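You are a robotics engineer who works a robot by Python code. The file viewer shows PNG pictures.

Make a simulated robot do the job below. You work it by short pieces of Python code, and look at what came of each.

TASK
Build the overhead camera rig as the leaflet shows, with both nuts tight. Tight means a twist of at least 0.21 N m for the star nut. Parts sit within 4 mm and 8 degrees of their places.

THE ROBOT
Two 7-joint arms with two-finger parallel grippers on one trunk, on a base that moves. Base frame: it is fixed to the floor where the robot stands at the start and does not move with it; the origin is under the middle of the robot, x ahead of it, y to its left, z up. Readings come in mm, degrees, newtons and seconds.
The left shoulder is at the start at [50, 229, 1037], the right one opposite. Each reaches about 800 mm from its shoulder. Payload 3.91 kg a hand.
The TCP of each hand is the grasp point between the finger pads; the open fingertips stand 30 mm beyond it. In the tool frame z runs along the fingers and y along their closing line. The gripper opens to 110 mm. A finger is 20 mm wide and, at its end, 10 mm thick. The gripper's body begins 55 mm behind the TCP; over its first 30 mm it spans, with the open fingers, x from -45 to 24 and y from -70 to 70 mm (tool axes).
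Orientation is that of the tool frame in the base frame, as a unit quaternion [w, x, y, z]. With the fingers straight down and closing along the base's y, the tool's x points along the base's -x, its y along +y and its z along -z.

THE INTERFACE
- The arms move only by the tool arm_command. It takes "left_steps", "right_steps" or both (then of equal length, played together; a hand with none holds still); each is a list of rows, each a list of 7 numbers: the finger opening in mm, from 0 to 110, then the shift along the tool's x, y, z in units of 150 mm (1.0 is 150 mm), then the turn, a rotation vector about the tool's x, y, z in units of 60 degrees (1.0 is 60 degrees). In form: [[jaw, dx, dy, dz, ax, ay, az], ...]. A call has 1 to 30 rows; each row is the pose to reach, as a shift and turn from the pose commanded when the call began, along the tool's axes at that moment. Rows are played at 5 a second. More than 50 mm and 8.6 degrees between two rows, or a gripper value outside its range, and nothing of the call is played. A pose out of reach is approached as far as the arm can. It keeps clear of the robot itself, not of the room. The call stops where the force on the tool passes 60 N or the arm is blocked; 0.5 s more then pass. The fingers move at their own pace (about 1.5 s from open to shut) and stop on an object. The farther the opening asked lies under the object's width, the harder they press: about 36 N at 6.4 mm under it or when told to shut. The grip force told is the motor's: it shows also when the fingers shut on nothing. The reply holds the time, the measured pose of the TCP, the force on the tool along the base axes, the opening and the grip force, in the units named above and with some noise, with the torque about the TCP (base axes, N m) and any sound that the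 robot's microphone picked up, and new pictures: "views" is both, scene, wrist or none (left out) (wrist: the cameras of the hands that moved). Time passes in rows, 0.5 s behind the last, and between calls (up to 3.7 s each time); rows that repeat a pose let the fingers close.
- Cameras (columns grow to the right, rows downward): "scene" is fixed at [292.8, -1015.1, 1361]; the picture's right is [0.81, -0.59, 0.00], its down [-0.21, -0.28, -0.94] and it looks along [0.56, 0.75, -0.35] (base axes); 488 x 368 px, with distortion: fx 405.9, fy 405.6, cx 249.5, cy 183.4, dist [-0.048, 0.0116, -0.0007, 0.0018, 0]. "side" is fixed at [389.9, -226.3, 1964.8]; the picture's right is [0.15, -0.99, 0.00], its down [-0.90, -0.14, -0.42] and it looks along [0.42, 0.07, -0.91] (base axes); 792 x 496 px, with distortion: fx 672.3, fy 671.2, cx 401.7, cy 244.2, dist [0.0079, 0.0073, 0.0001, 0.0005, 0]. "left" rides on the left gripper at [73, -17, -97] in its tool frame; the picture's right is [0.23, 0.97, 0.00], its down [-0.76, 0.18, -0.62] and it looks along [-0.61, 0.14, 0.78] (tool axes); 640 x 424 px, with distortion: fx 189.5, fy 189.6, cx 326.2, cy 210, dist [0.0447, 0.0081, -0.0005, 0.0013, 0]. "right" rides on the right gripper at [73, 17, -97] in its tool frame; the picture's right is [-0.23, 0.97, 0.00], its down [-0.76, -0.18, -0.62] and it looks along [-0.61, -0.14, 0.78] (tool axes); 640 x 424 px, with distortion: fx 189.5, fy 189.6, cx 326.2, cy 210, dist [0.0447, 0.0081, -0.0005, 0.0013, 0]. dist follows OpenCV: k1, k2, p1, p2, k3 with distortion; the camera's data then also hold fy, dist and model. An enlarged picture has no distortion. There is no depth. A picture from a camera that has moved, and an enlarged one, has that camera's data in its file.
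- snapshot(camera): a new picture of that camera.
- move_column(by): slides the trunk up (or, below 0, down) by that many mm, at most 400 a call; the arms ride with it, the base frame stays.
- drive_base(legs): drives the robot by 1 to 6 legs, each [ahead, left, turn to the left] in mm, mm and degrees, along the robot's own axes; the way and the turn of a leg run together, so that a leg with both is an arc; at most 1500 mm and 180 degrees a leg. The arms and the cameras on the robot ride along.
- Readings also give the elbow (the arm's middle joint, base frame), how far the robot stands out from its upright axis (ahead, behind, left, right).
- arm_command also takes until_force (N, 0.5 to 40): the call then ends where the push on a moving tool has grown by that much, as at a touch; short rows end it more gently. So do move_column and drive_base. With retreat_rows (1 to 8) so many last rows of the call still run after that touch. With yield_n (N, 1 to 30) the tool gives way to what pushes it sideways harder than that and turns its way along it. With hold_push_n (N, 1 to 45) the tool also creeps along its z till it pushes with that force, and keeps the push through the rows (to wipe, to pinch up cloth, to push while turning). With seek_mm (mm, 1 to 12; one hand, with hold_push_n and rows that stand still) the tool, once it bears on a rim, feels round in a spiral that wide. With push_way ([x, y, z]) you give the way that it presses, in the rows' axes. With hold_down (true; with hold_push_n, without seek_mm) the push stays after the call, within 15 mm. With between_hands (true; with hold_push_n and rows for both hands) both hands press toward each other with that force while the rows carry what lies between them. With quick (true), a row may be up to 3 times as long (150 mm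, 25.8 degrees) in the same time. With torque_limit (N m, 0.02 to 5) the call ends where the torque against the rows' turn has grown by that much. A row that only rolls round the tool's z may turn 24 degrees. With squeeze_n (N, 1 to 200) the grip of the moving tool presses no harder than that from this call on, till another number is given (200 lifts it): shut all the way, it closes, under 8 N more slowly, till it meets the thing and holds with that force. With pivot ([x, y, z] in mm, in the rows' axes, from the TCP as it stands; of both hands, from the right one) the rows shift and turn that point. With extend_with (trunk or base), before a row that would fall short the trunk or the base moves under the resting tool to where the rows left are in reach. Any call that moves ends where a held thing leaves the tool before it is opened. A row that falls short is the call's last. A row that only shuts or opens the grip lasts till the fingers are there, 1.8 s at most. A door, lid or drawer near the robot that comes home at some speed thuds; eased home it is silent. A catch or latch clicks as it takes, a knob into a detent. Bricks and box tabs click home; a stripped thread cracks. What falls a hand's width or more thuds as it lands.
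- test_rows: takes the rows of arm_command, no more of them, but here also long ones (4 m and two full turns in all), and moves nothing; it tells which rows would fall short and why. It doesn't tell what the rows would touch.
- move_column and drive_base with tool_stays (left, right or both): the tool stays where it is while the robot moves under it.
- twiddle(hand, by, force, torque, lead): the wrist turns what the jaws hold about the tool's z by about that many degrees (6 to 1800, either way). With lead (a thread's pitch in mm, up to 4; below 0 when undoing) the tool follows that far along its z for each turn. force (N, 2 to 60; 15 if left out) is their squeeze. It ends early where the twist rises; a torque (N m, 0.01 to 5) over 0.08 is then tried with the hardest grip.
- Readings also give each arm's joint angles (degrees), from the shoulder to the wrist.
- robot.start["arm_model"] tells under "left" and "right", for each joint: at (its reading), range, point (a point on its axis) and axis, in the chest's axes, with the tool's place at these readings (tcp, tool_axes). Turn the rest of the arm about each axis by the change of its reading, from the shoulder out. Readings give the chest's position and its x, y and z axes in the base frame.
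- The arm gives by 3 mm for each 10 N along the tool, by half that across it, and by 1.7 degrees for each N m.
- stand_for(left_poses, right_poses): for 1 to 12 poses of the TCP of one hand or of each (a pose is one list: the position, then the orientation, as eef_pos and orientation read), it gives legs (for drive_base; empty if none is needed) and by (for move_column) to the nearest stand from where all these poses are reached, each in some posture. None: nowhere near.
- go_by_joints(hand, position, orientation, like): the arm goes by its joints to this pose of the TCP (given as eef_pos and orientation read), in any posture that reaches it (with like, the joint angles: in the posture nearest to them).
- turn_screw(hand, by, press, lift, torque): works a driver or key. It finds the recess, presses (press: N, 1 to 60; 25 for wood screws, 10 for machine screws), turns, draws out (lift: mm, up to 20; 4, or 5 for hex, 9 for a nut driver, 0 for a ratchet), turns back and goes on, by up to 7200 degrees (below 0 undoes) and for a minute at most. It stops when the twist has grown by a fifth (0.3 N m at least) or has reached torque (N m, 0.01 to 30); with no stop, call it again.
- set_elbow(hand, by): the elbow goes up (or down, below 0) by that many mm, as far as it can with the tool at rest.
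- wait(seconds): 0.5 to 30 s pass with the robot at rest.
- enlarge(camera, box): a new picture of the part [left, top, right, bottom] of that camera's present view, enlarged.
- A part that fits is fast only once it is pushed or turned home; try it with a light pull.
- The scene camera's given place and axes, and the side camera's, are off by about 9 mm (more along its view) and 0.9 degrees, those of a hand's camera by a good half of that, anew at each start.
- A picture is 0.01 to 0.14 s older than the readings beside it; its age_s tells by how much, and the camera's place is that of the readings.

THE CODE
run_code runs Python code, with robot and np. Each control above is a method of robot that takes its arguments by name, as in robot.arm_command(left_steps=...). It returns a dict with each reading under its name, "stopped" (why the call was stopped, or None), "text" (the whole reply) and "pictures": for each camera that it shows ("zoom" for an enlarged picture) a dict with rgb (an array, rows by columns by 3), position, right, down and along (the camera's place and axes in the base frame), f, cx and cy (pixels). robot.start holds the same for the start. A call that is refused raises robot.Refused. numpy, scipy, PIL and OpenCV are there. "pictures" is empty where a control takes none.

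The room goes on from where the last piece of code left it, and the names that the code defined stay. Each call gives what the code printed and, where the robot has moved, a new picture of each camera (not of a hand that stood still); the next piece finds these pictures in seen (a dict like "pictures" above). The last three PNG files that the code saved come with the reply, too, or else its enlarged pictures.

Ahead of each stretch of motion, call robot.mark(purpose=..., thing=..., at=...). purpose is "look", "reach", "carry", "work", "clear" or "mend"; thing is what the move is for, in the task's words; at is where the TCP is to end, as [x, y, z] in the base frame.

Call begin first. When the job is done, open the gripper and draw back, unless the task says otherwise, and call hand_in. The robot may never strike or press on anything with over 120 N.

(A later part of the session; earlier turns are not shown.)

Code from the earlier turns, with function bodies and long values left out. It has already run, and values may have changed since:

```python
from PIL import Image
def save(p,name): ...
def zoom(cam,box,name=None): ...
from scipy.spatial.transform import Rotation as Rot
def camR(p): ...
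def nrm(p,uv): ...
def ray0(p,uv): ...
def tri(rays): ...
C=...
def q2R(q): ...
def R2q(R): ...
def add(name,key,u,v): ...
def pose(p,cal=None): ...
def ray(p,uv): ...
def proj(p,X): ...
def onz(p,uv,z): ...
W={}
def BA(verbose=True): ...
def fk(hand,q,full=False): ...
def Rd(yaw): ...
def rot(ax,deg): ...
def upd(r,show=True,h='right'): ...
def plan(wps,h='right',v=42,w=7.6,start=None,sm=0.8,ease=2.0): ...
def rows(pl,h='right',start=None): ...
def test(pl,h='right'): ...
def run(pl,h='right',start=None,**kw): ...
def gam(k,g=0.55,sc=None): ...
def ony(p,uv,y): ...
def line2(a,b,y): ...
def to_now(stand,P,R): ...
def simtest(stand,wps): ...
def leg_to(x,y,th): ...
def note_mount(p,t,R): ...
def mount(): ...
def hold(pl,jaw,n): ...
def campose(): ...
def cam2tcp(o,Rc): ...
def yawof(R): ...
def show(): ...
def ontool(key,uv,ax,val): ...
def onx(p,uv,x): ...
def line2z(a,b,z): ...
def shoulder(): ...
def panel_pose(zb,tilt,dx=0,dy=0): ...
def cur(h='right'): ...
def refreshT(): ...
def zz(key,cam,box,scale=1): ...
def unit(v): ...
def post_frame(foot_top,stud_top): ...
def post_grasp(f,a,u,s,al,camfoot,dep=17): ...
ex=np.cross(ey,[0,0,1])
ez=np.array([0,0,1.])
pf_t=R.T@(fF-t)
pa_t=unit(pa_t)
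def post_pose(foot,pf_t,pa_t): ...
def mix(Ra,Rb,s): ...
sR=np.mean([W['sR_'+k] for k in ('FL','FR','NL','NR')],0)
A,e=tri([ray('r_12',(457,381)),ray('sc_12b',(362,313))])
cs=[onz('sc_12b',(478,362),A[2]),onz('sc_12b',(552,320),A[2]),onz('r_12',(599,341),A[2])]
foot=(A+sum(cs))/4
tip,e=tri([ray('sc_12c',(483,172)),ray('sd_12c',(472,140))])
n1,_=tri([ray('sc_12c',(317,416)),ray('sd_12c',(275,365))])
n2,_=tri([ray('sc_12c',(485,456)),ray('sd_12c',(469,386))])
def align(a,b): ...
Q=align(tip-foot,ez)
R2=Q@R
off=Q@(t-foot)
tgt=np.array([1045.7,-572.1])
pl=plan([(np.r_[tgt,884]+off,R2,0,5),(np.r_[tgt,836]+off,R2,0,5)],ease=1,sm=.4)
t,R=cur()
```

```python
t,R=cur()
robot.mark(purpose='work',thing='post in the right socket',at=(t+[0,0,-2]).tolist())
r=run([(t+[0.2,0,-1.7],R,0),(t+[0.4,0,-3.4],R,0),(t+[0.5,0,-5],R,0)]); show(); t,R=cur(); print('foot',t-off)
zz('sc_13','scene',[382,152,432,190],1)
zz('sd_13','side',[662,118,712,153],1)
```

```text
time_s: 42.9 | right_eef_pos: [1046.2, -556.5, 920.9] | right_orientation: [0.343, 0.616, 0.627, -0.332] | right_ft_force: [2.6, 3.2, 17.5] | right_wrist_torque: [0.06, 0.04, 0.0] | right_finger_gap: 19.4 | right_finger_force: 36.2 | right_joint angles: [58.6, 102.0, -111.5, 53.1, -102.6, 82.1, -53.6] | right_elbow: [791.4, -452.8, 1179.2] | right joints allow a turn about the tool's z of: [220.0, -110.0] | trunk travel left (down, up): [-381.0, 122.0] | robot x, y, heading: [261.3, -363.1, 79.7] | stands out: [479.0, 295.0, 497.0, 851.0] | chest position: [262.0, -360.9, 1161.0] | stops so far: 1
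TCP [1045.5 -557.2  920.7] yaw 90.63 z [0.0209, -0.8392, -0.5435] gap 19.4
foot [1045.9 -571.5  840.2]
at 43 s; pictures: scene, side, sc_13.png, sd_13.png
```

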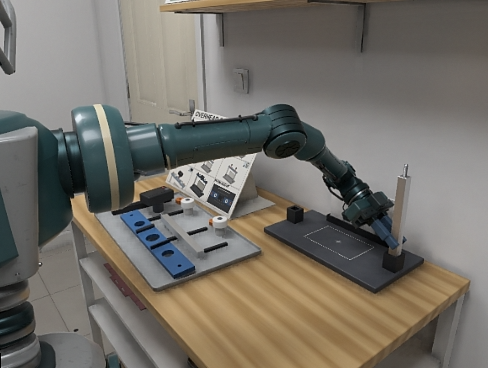

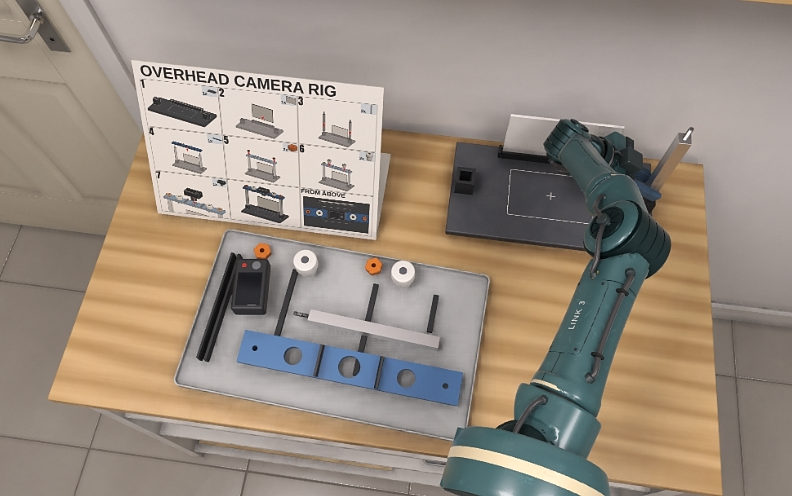

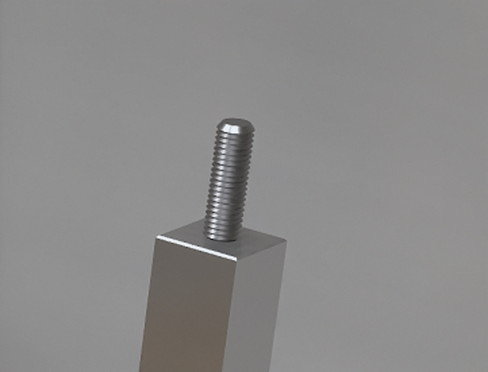

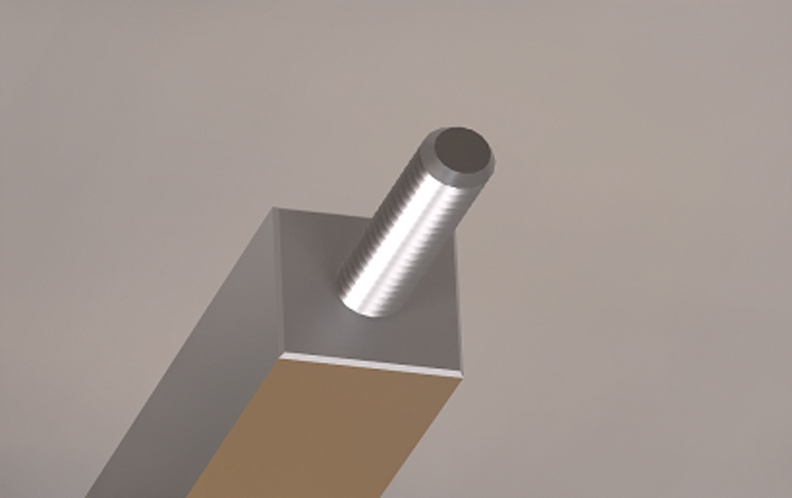

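```python
print('tip',tri([ray('sc_13',(236.5,121)),ray('sd_13',(462,150))]))
fN,aN,uN=post_frame((W['pN_FR']+W['pN_NR'])/2,(W['pN_FL']+W['pN_NL'])/2); print(fN,aN.round(3).tolist())
Pg,Rg=post_grasp(fN,aN,uN,76,30,False,21); print(Pg,[Pg+Rg@[x,0,30] for x in (-10,10)])
t,R=cur()
robot.mark(purpose='clear',thing='post in the right socket',at=(t-50*R[:,2]).tolist())
r=run([(t,R,0),(t,R,36)],start=(t-[0,0,7.5],R))
robot.mark(purpose='reach',thing='post for the left socket',at=Pg.tolist())
t,R=cur()
pl=plan([(t-50*R[:,2],R,36,28),(t-75*R[:,2]+[-15,0,0],R,36),([850,-290,985],mix(R,Rg,.7),34),(Pg-90*Rg[:,2],Rg,33),(Pg-48*Rg[:,2],Rg,33,25)])
if test(pl).startswith('every'): r=run(pl); show(); print(Pg-48*Rg[:,2])
zz('r_14','right',[130,0,530,264],2)
zz('sc_14','scene',[382,152,432,190],1)
zz('sd_14','side',[662,118,712,153],1)
```

```text
tip (array([1044.4, -571.5, 1094.7]), [np.float64(0.16742653311496652), np.float64(0.1674265331149789)])
[ 724.2 -233.8  834.1] [0.046, 0.997, 0.062]
[ 728.2 -148.7  857.6] [array([ 727.1, -171. ,  835.2]), array([ 728. , -153.1,  826.3])]
time_s: 43.6 | right_eef_pos: [1046.1, -556.8, 921.2] | right_orientation: [0.34, 0.616, 0.628, -0.334] | right_ft_force: [-1.1, 0.3, 0.5] | right_wrist_torque: [-0.01, 0.03, 0.01] | right_finger_gap: 36.4 | right_finger_force: 0.0 | right_joint angles: [58.4, 102.5, -110.6, 53.6, -102.8, 82.5, -53.9] | right_elbow: [795.3, -455.2, 1182.1] | right joints allow a turn about the tool's z of: [230.0, -110.0] | trunk travel left (down, up): [-381.0, 122.0] | robot x, y, heading: [261.3, -363.2, 79.6] | stands out: [479.0, 295.0, 495.0, 852.0] | chest position: [264.5, -361.9, 1160.5] | stops so far: 1
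18 rows: every row is in reach
time_s: 47.6 | right_eef_pos: [727.6, -127.8, 902.3] | right_orientation: [0.158, 0.704, 0.672, -0.166] | right_ft_force: [-0.3, -0.7, 0.4] | right_wrist_torque: [0.0, 0.03, -0.01] | right_finger_gap: 33.4 | right_finger_force: 0.1 | right_joint angles: [47.2, 75.4, -57.0, 105.9, -92.5, 109.2, 21.3] | right_elbow: [802.7, -333.5, 1107.8] | right joints allow a turn about the tool's z of: [150.0, -190.0] | trunk travel left (down, up): [-381.0, 122.0] | robot x, y, heading: [261.3, -363.1, 79.6] | stands out: [479.0, 295.0, 495.0, 590.0] | chest position: [264.2, -363.2, 1160.6] | stops so far: 1
TCP [ 727.7 -127.3  901.4] yaw 87.41 z [-0.0215, -0.4462, -0.8947] gap 33.4
[ 729.2 -127.3  900.6]
at 48 s; pictures: scene, right, side, r_14.png, sc_14.png, sd_14.png
```

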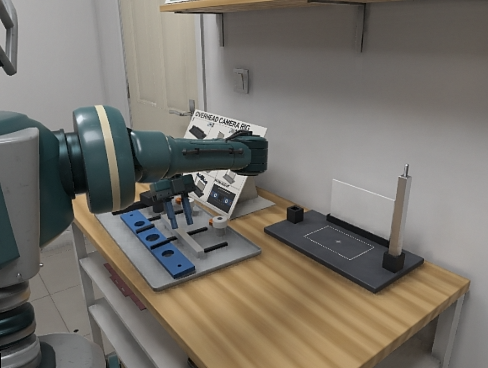

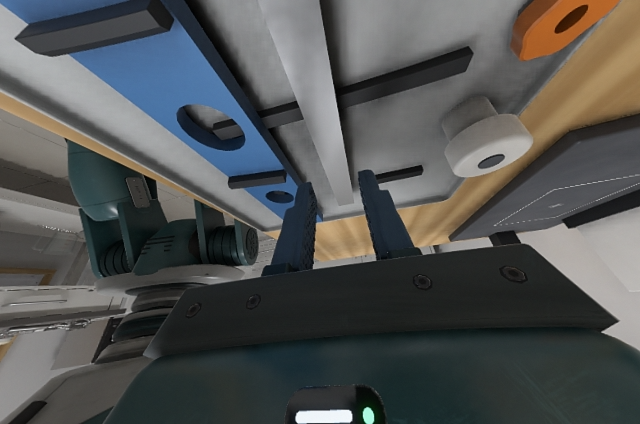

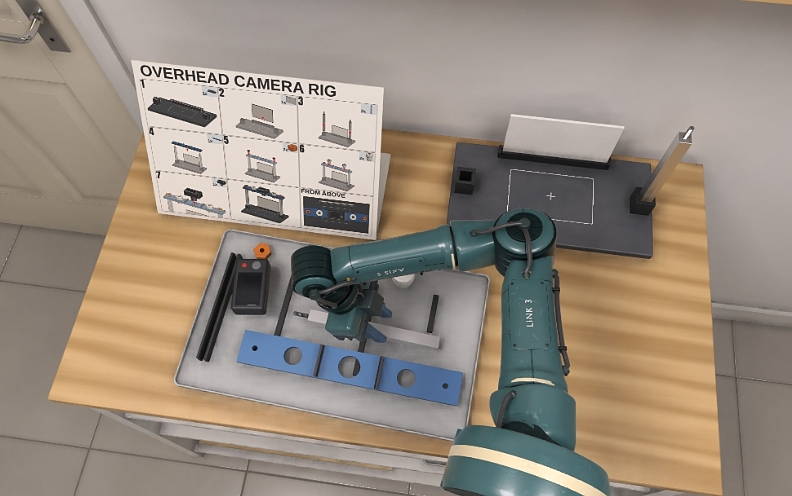

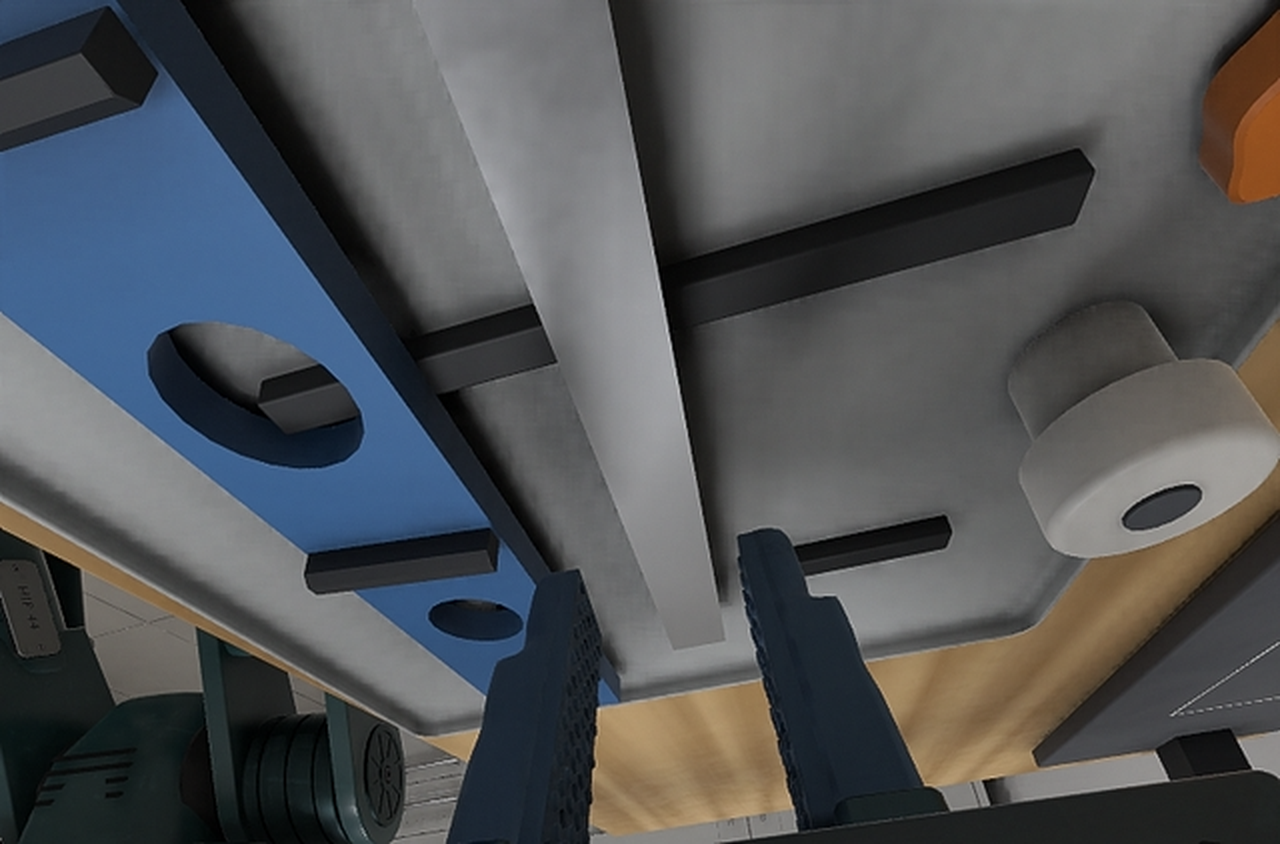

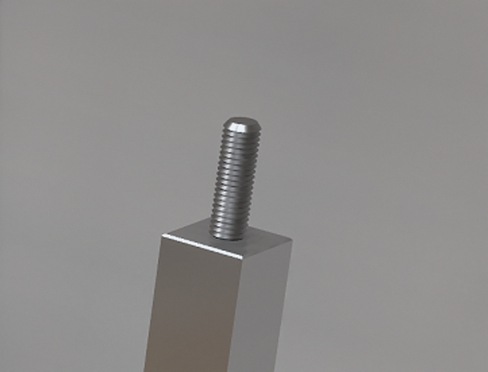

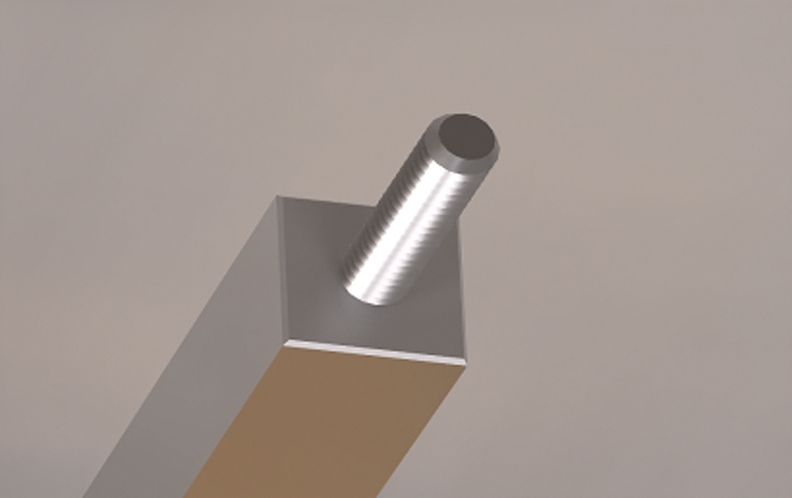

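```python
tipR,e=tri([ray('sc_14',(243,120)),ray('sd_14',(467,136))]); print('tipR',tipR,e)
for n,u,v in [('pN_NR',673,650),('pN_FR',725,640),('lampR',1162,507),('rNL',1171,716)]:
    print(n,proj('r_14',W[n])[0]-[u,v],onz('r_14',(u,v),W[n][2])-W[n]); add(n,'r_14',u,v)
BA(False)
fN,aN,uN=post_frame((W['pN_FR']+W['pN_NR'])/2,(W['pN_FL']+W['pN_NL'])/2); print(fN,aN.round(3).tolist())
Pg,Rg=post_grasp(fN,aN,uN,76,30,False,21)
pl=plan([(Pg-30*Rg[:,2],Rg,33,15),(Pg+[0,0,0.5],Rg,33,15)])
r=run(hold(pl,0,2)); show(); print(Pg); TgN=cur()
zz('r_15','right',[130,0,530,264],2)
```

```text
tipR [1046.2 -572.  1094.7] [np.float64(0.0909235281368357), np.float64(0.09092352813683784)]
pN_NR [3.  0.1] [-1.   0.6  0. ]
pN_FR [1.4 0.3] [-0.5  0.5  0. ]
lampR [-0.1 -1.5] [ 0.3 -0.7  0. ]
rNL [ 172.9 -116.5] [   2.7 -157.9    0. ]
[ 724.1 -233.7  834.2] [0.047, 0.997, 0.062]
time_s: 49.7 | right_eef_pos: [729.4, -148.8, 855.4] | right_orientation: [0.157, 0.705, 0.673, -0.162] | right_ft_force: [0.0, -0.5, 0.6] | right_mean force: [-0.05, -0.33, 0.42] | right_wrist_torque: [-0.01, -0.03, 0.01] | right_finger_gap: 19.4 | right_finger_force: 36.0 | right_joint angles: [41.3, 77.7, -59.7, 107.2, -95.5, 100.7, 20.5] | right_elbow: [802.1, -344.9, 1106.1] | right joints allow a turn about the tool's z of: [150.0, -190.0] | trunk travel left (down, up): [-381.0, 122.0] | robot x, y, heading: [261.3, -363.1, 79.6] | stands out: [479.0, 295.0, 495.0, 592.0] | chest position: [264.2, -363.2, 1160.6] | stops so far: 1
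TCP [ 729.4 -149.5  856.7] yaw 87.31 z [-0.017, -0.4397, -0.898] gap 19.4
[ 728.1 -148.6  857.7]
at 50 s; pictures: scene, right, side, r_15.png
```

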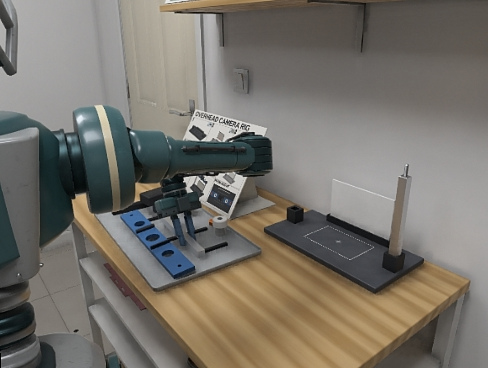

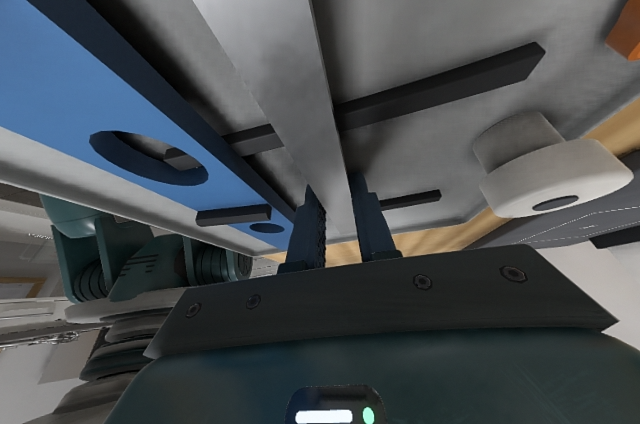

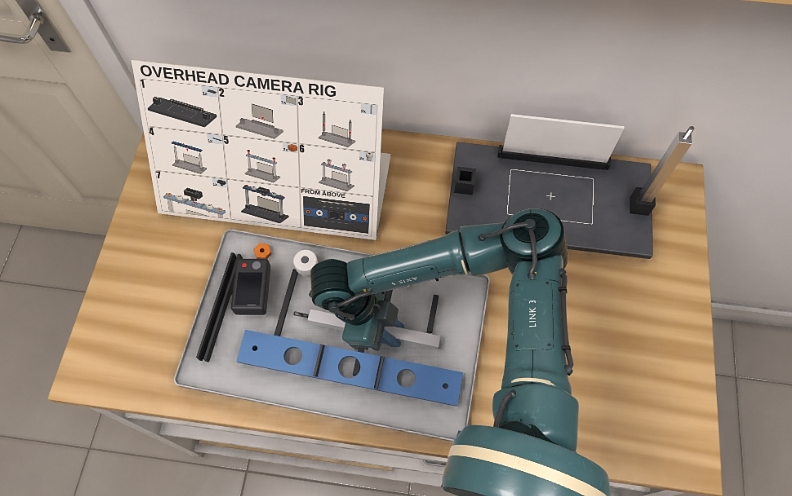

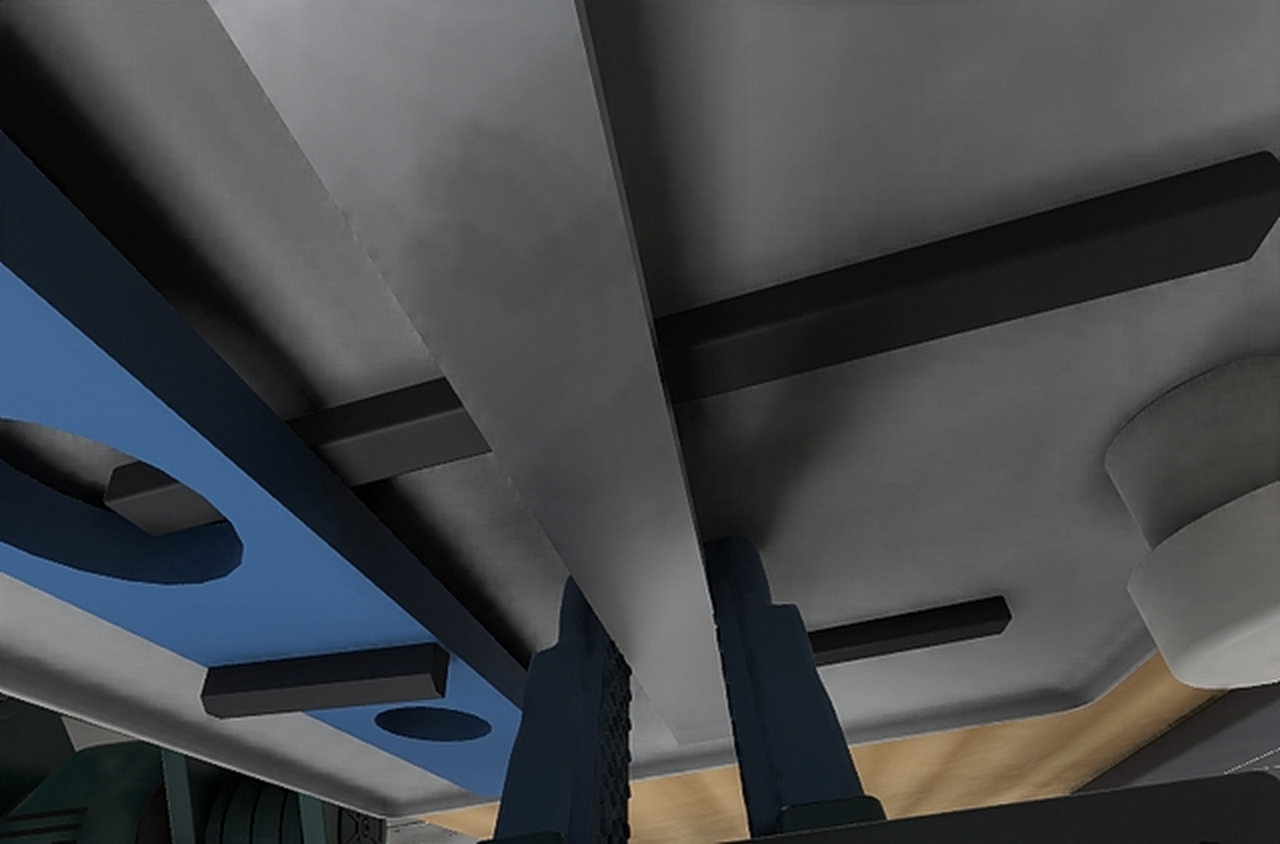

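```python
C['rNL']=[o for o in C['rNL'] if o[0]!='r_14']; add('rNR','r_14',1171,716); BA(False)
sL=np.mean([W['sL_'+k] for k in ('FL','FR','NL','NR')],0); print(sL)
t,R=TgN
pf_t=R.T@(fN-t); pf_t[1]=0.2; pa_t=R.T@aN; pa_t[1]=0; pa_t=unit(pa_t); print(pf_t,pa_t.round(3).tolist())
Pi,Ri=post_pose(np.r_[sL[:2],840],pf_t,pa_t); print(Pi,Ri[:,2].round(2).tolist())
robot.mark(purpose='carry',thing='post into the left socket',at=Pi.tolist())
pl=plan([(t+[0,0,25],R,0,20),(t+[5,-5,80],mix(R,Ri,.05),0),([880,-240,1000],mix(R,Ri,.6),0),(Pi+[-12,-3,88],Ri,0),(Pi+[0,0,54],Ri,0,18)])
if test(pl).startswith('every'): r=run(pl); show(); print(Pi+[0,0,54])
t,R=cur()
def zat(key,cam,X,w,scale=1,g=None):
    p=dict(robot.start['pictures'][cam],cam=cam) if cam!='right' else dict(robot.snapshot(camera='right')['pictures']['right'],cam='right')
    u,v=proj(p,X)[0]; H,Wd=p['rgb'].shape[:2]; h=w*H/Wd
    u=np.clip(u,w/2,Wd-w/2); v=np.clip(v,h/2,H-h/2)
    z=zz(key,cam,[int(u-w/2),int(v-h/2),int(u+w/2),int(v+h/2)],scale)
    if g: gam(key,g)
    return z
zat('sd_16','side',t+R@pf_t,60,1,.7); zat('sc_16','scene',t+R@pf_t,44,2,.7)
a=zat('sd_16t','side',t+R@(pf_t+255*pa_t),44); b=zat('sc_16t','scene',t+R@(pf_t+255*pa_t),36)
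def side_by_side(keys,name):
    ims=[Image.open(k+'.png') for k in keys]; im=Image.new('RGB',(sum(i.width for i in ims),max(i.height for i in ims))); x=0
    for i,k in zip(ims,keys): im.paste(i,(x,0)); print(k,'x0',x); x+=i.width
    import os
    for k in keys: os.remove(k+'.png')
    im.save(name+'.png')
side_by_side(['sd_16t','sc_16t'],'tops')
```

```text
[1039.6 -242.2  877.9]
[-65.8   0.2  57.3] [0.869, 0.0, -0.494]
[1039.7 -259.5  925.5] [-0.02, 0.87, -0.49]
18 rows: every row is in reach
time_s: 53.8 | right_eef_pos: [1040.1, -258.9, 978.9] | right_orientation: [-0.356, 0.607, 0.618, 0.351] | right_ft_force: [0.6, 0.3, -1.3] | right_wrist_torque: [-0.04, 0.0, -0.03] | right_finger_gap: 19.4 | right_finger_force: 36.0 | right_joint angles: [106.6, 116.1, -110.5, 57.4, -32.2, 67.1, -86.8] | right_elbow: [760.2, -518.2, 1120.4] | right joints allow a turn about the tool's z of: [290.0, -90.0] | trunk travel left (down, up): [-381.0, 122.0] | robot x, y, heading: [261.3, -363.1, 79.6] | stands out: [479.0, 295.0, 495.0, 820.0] | chest position: [265.9, -362.6, 1161.8] | stops so far: 1
TCP [1040.2 -258.2  979.5] yaw 91.14 z [-0.0136, 0.8654, -0.501] gap 19.4
[1039.7 -259.5  979.5]
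sd_16t x0 0
sc_16t x0 792
at 54 s; pictures: scene, right, side, sd_16.png, sc_16.png, tops.png
```

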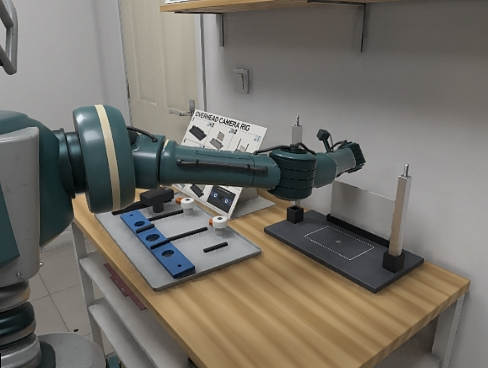

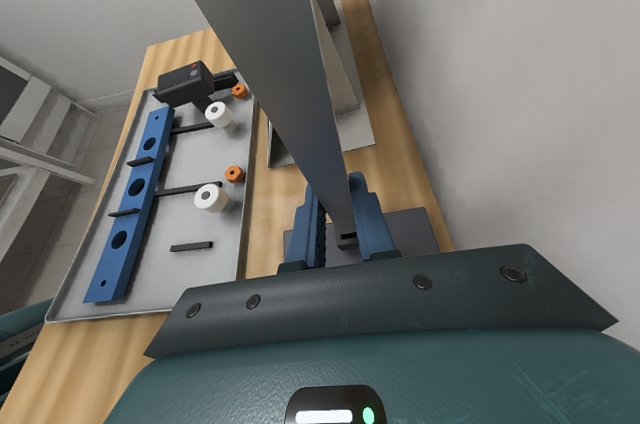

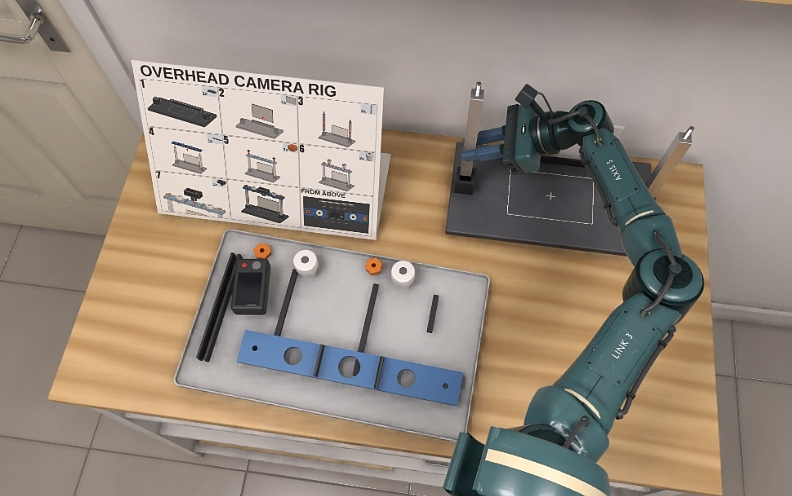

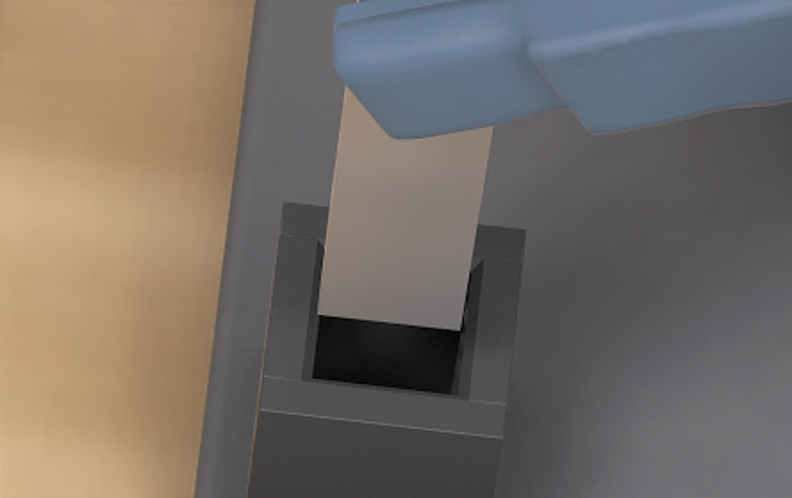

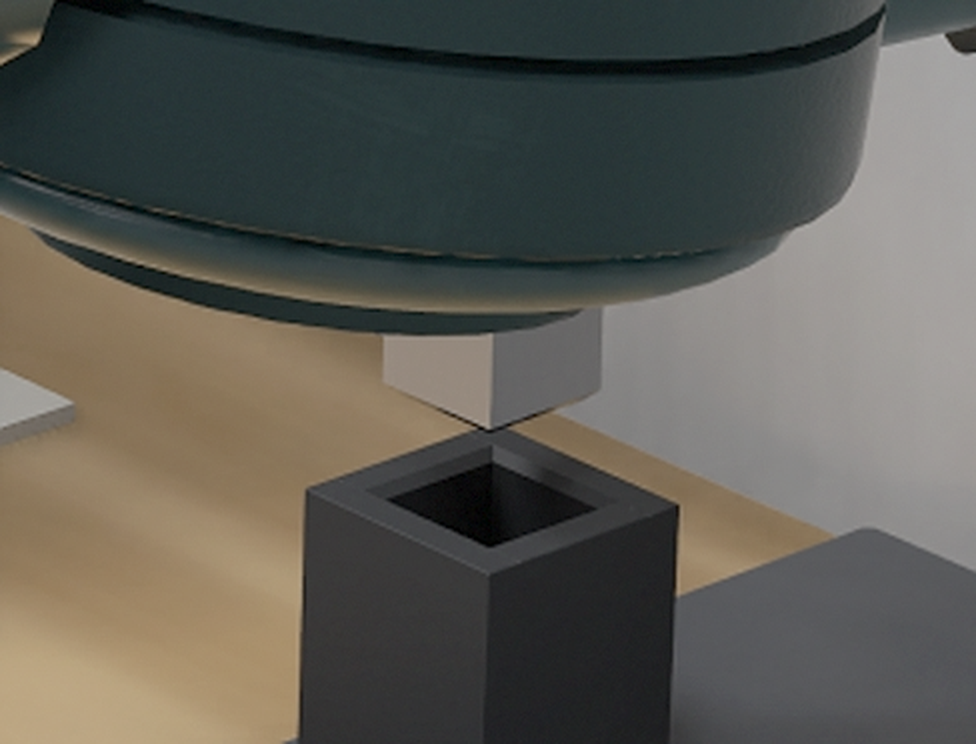

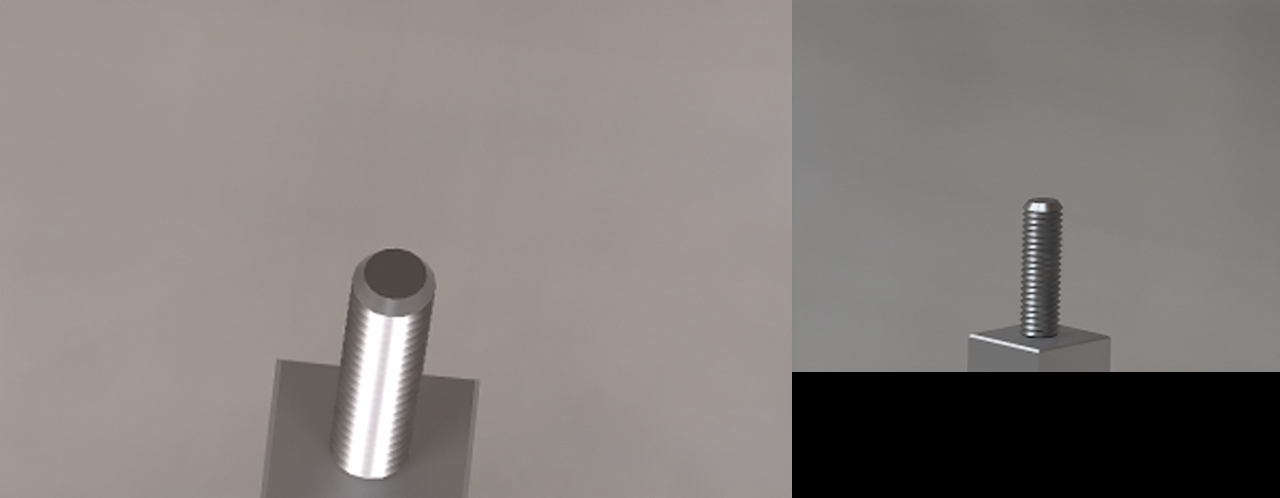

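```python
A,e=tri([ray('sd_16',(318,314)),ray('sc_16',(382,383))]); B,e2=tri([ray('sd_16',(461,331)),ray('sc_16',(491,430))]); print(A,B,e,e2)
foot=(A+B)/2+10*ex
sc=[tri([ray('sd_16',a),ray('sc_16',b)])[0] for a,b in [((259,410),(306,489)),((503,438),(490,575)),((526,230),(680,506)),((283,202),(492,426))]]
s2=np.mean(sc,0); tip,e=tri([ray('sd_16t',(395,273)),ray('sc_16t',(1043-792,200))]); t,R=cur()
print('socket',s2,'foot',foot,'pred',t+R@pf_t,'tip',tip,e,'axis pred',R@pa_t*255)
Q=align(tip-foot,ez); R2=Q@R; off=Q@(t-foot); tgt=s2[:2]
if np.linalg.norm(foot[:2]-tgt)<4 and np.linalg.norm((tip-foot)[:2])<6:
    pl=plan([(np.r_[tgt,884]+off,R2,0,5),(np.r_[tgt,837]+off,R2,0,5)],ease=1,sm=.4)
    r=run(pl,until_force=8); show(); t,R=cur(); print('foot',t-off)
```

```text
[1029.7 -231.6  892.7] [1030.1 -251.7  892.7] [np.float64(0.04408854175988441), np.float64(0.04408854176024979)] [np.float64(0.10109065194670071), np.float64(0.10109065194696246)]
socket [1039.8 -242.3  877.1] foot [1039.9 -241.5  892.7] pred [1040.3 -241.5  893.8] tip [1038.9 -239.3 1148.1] [np.float64(0.2728635293330701), np.float64(0.2728635293330187)] axis pred [ -0.5   1.9 255. ]
time_s: 57.0 | right_eef_pos: [1038.9, -259.7, 926.2] | right_orientation: [-0.362, 0.605, 0.616, 0.353] | right_ft_force: [2.3, 0.0, 3.2] | right_wrist_torque: [-0.01, -0.13, -0.04] | right_finger_gap: 19.4 | right_finger_force: 36.1 | right_joint angles: [116.7, 114.7, -125.9, 50.9, -27.1, 66.9, -95.2] | right_elbow: [767.3, -498.9, 1097.7] | right joints allow a turn about the tool's z of: [290.0, -80.0] | trunk travel left (down, up): [-381.0, 122.0] | robot x, y, heading: [261.3, -363.1, 79.7] | stands out: [479.0, 295.0, 495.0, 820.0] | chest position: [265.7, -362.6, 1161.8] | stops so far: 1
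TCP [1040.  -259.1  926.5] yaw 90.75 z [-0.0192, 0.872, -0.4891] gap 19.4
foot [1039.3 -241.6  839.9]
at 57 s; pictures: scene, right, side
```

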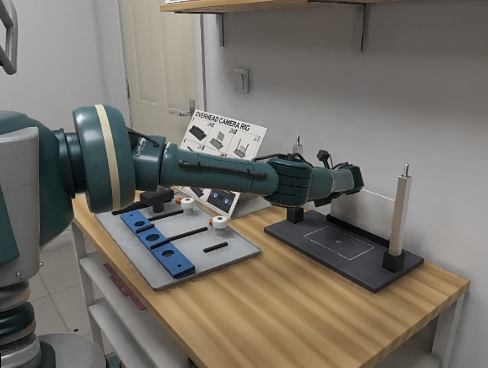

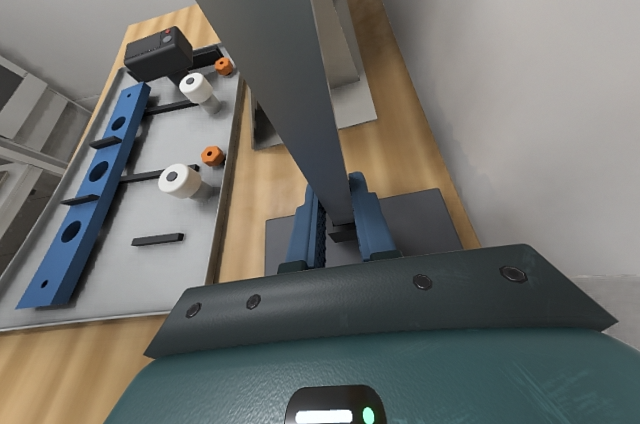

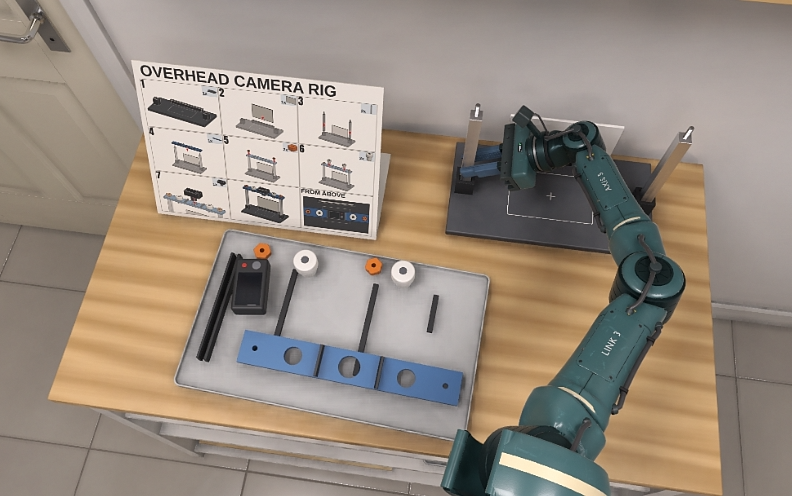

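```python
t,R=cur()
robot.mark(purpose='work',thing='post in the left socket',at=t.tolist())
r=run([(t+[0.2,0,-1.7],R,0),(t+[0.4,0,-3.4],R,0),(t+[0.5,0,-5],R,0)]); show(); t,R=cur(); print('foot',t-off)
for k in ['bhL','bhR','bFL','bNL','bFR','bNR']: print(k,W[k])
by=unit(W['bhL']-W['bhR']); bx=W['bFL']+W['bFR']-W['bNL']-W['bNR']; bx=unit(bx-by*(bx@by)); bz=np.cross(bx,by); bc=(W['bhL']+W['bhR'])/2; RB=np.c_[bx,by,bz]
print(bc,RB.round(3).tolist())
def onplane(p,uv,P,n):
    o,d=ray(p,uv); return o+d*((P-o)@n)/(d@n)
for nm,key,uv,h in [('lampL','sd_tr',(226,650),0),('mid','sd_tr',(572,718),0),('lampR','sd_tr',(922,788),0),('lampR edge','sd_tr',(979,790),0),('mid edge','sd_tr',(641,722),0),('hole edge','sd_tr',(1181,837),0),('hole edge','sd_tr',(1145,833),0),('ribL','sd_tr',(383,678),8),('ribR','sd_tr',(755,750),8)]:
    print(nm,RB.T@(onplane(key,uv,bc+h*bz,bz)-bc))
print([RB.T@(W[k]-bc) for k in ['bhL','bhR','bFL','bNL','bFR','bNR']])
```

```text
time_s: 57.7 | right_eef_pos: [1038.9, -259.9, 926.1] | right_orientation: [-0.362, 0.605, 0.615, 0.354] | right_ft_force: [2.9, -1.3, 11.8] | right_wrist_torque: [-0.06, -0.07, -0.08] | right_finger_gap: 19.4 | right_finger_force: 36.2 | right_joint angles: [117.4, 114.4, -126.8, 50.1, -26.7, 67.2, -95.7] | right_elbow: [768.3, -502.7, 1098.6] | right joints allow a turn about the tool's z of: [290.0, -80.0] | trunk travel left (down, up): [-381.0, 122.0] | robot x, y, heading: [261.3, -363.2, 79.6] | stands out: [478.0, 295.0, 496.0, 820.0] | chest position: [263.0, -362.8, 1161.5] | stops so far: 1
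TCP [1039.4 -259.6  926.1] yaw 90.75 z [-0.0185, 0.8732, -0.487] gap 19.4
foot [1038.7 -242.1  839.4]
bhL [665.3  73.5 845.7]
bhR [ 652.4 -255.9  839.7]
bFL [694.   97.3 848.6]
bNL [639.   99.6 842.8]
bFR [ 679.3 -282.   841.9]
bNR [ 624.2 -279.8  835.9]
[658.9 -91.2 842.7] [[0.993, 0.039, -0.107], [-0.041, 0.999, -0.014], [0.106, 0.018, 0.994]]
lampL [-0. 98. -0.]
mid [ 0.1  0.1 -0. ]
lampR [ -0.1 -97.8   0. ]
lampR edge [   2.4 -113.2    0. ]
mid edge [  2.7 -18.7   0. ]
hole edge [   0.5 -169.5   -0. ]
hole edge [  -0.3 -159.7    0. ]
ribL [-0.2 52.4  8. ]
ribR [  0.2 -51.5   8. ]
[array([ -0. , 164.9,   0. ]), array([  -0. , -164.9,    0. ]), array([ 27.8, 189.8,  -0.6]), array([-27.5, 189.9,  -0.4]), array([  28. , -189.8,   -0.3]), array([ -27.5, -189.8,   -0.5])]
at 58 s; pictures: scene, side
```

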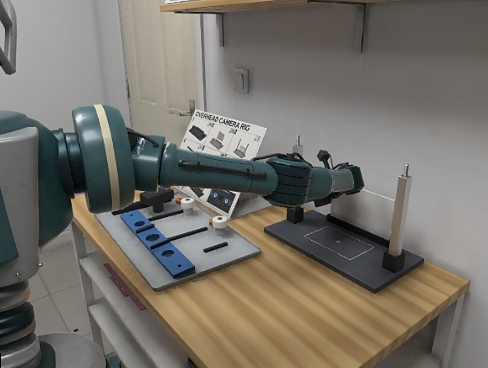

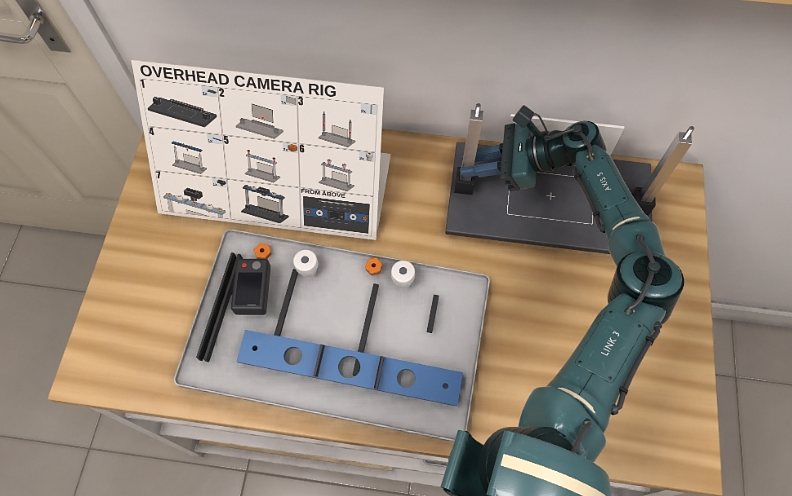

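```python
t,R=cur()
robot.mark(purpose='clear',thing='post in the left socket',at=(t-40*R[:,2]).tolist())
r=run([(t,R,0),(t,R,38)],start=(t-[0,0,6.5],R))
Rg=np.c_[by,bx,-bz]; Pg=bc+6*by+19.5*bz
robot.mark(purpose='reach',thing='crossbar',at=Pg.tolist())
t,R=cur()
pl=plan([(t-38*R[:,2],R,38,24),(t-48*R[:,2]+[-20,0,3],R,38),([850,-230,975],mix(R,Rg,.5),55),(Pg+80*bz,Rg,72),(Pg+32*bz,Rg,72,25)])
if test(pl).startswith('every'): r=run(pl); show(); print(Pg+32*bz)
zz('r_17','right',[130,0,530,264],2)
zat('sd_17','side',[1039,-242,1085],50); zat('sc_17','scene',[1039,-242,1085],40); side_by_side(['sd_17','sc_17'],'tops')
zat('sd_17r','side',[1046,-572,1085],50); zat('sc_17r','scene',[1046,-572,1085],44); side_by_side(['sd_17r','sc_17r'],'tops2')
```

```text
time_s: 58.5 | right_eef_pos: [1038.8, -259.8, 926.5] | right_orientation: [-0.363, 0.606, 0.615, 0.351] | right_ft_force: [-0.6, 0.1, 0.2] | right_wrist_torque: [0.05, 0.01, -0.02] | right_finger_gap: 38.5 | right_finger_force: 0.0 | right_joint angles: [116.4, 114.6, -125.8, 50.8, -27.0, 67.1, -95.0] | right_elbow: [767.4, -498.9, 1098.5] | right joints allow a turn about the tool's z of: [290.0, -80.0] | trunk travel left (down, up): [-381.0, 122.0] | robot x, y, heading: [261.3, -363.1, 79.6] | stands out: [479.0, 295.0, 495.0, 820.0] | chest position: [264.3, -362.5, 1161.2] | stops so far: 1
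17 rows: every row is in reach
time_s: 62.4 | right_eef_pos: [653.4, -85.5, 891.2] | right_orientation: [0.033, 0.72, 0.691, 0.047] | right_ft_force: [-0.3, -0.1, -0.3] | right_wrist_torque: [0.0, -0.02, -0.01] | right_finger_gap: 72.1 | right_finger_force: 0.0 | right_joint angles: [21.8, 67.8, -30.2, 127.1, -116.4, 99.9, 36.6] | right_elbow: [788.2, -344.2, 1049.7] | right joints allow a turn about the tool's z of: [140.0, -210.0] | trunk travel left (down, up): [-381.0, 122.0] | robot x, y, heading: [261.3, -363.1, 79.6] | stands out: [479.0, 295.0, 495.0, 585.0] | chest position: [264.4, -362.6, 1161.2] | stops so far: 1
TCP [653.3 -86.  891.8] yaw 87.67 z [0.1135, 0.0178, -0.9934] gap 72.1
[653.6 -85.9 894. ]
sd_17 x0 0
sc_17 x0 792
sd_17r x0 0
sc_17r x0 792
at 62 s; pictures: scene, right, side, r_17.png, tops.png, tops2.png
```

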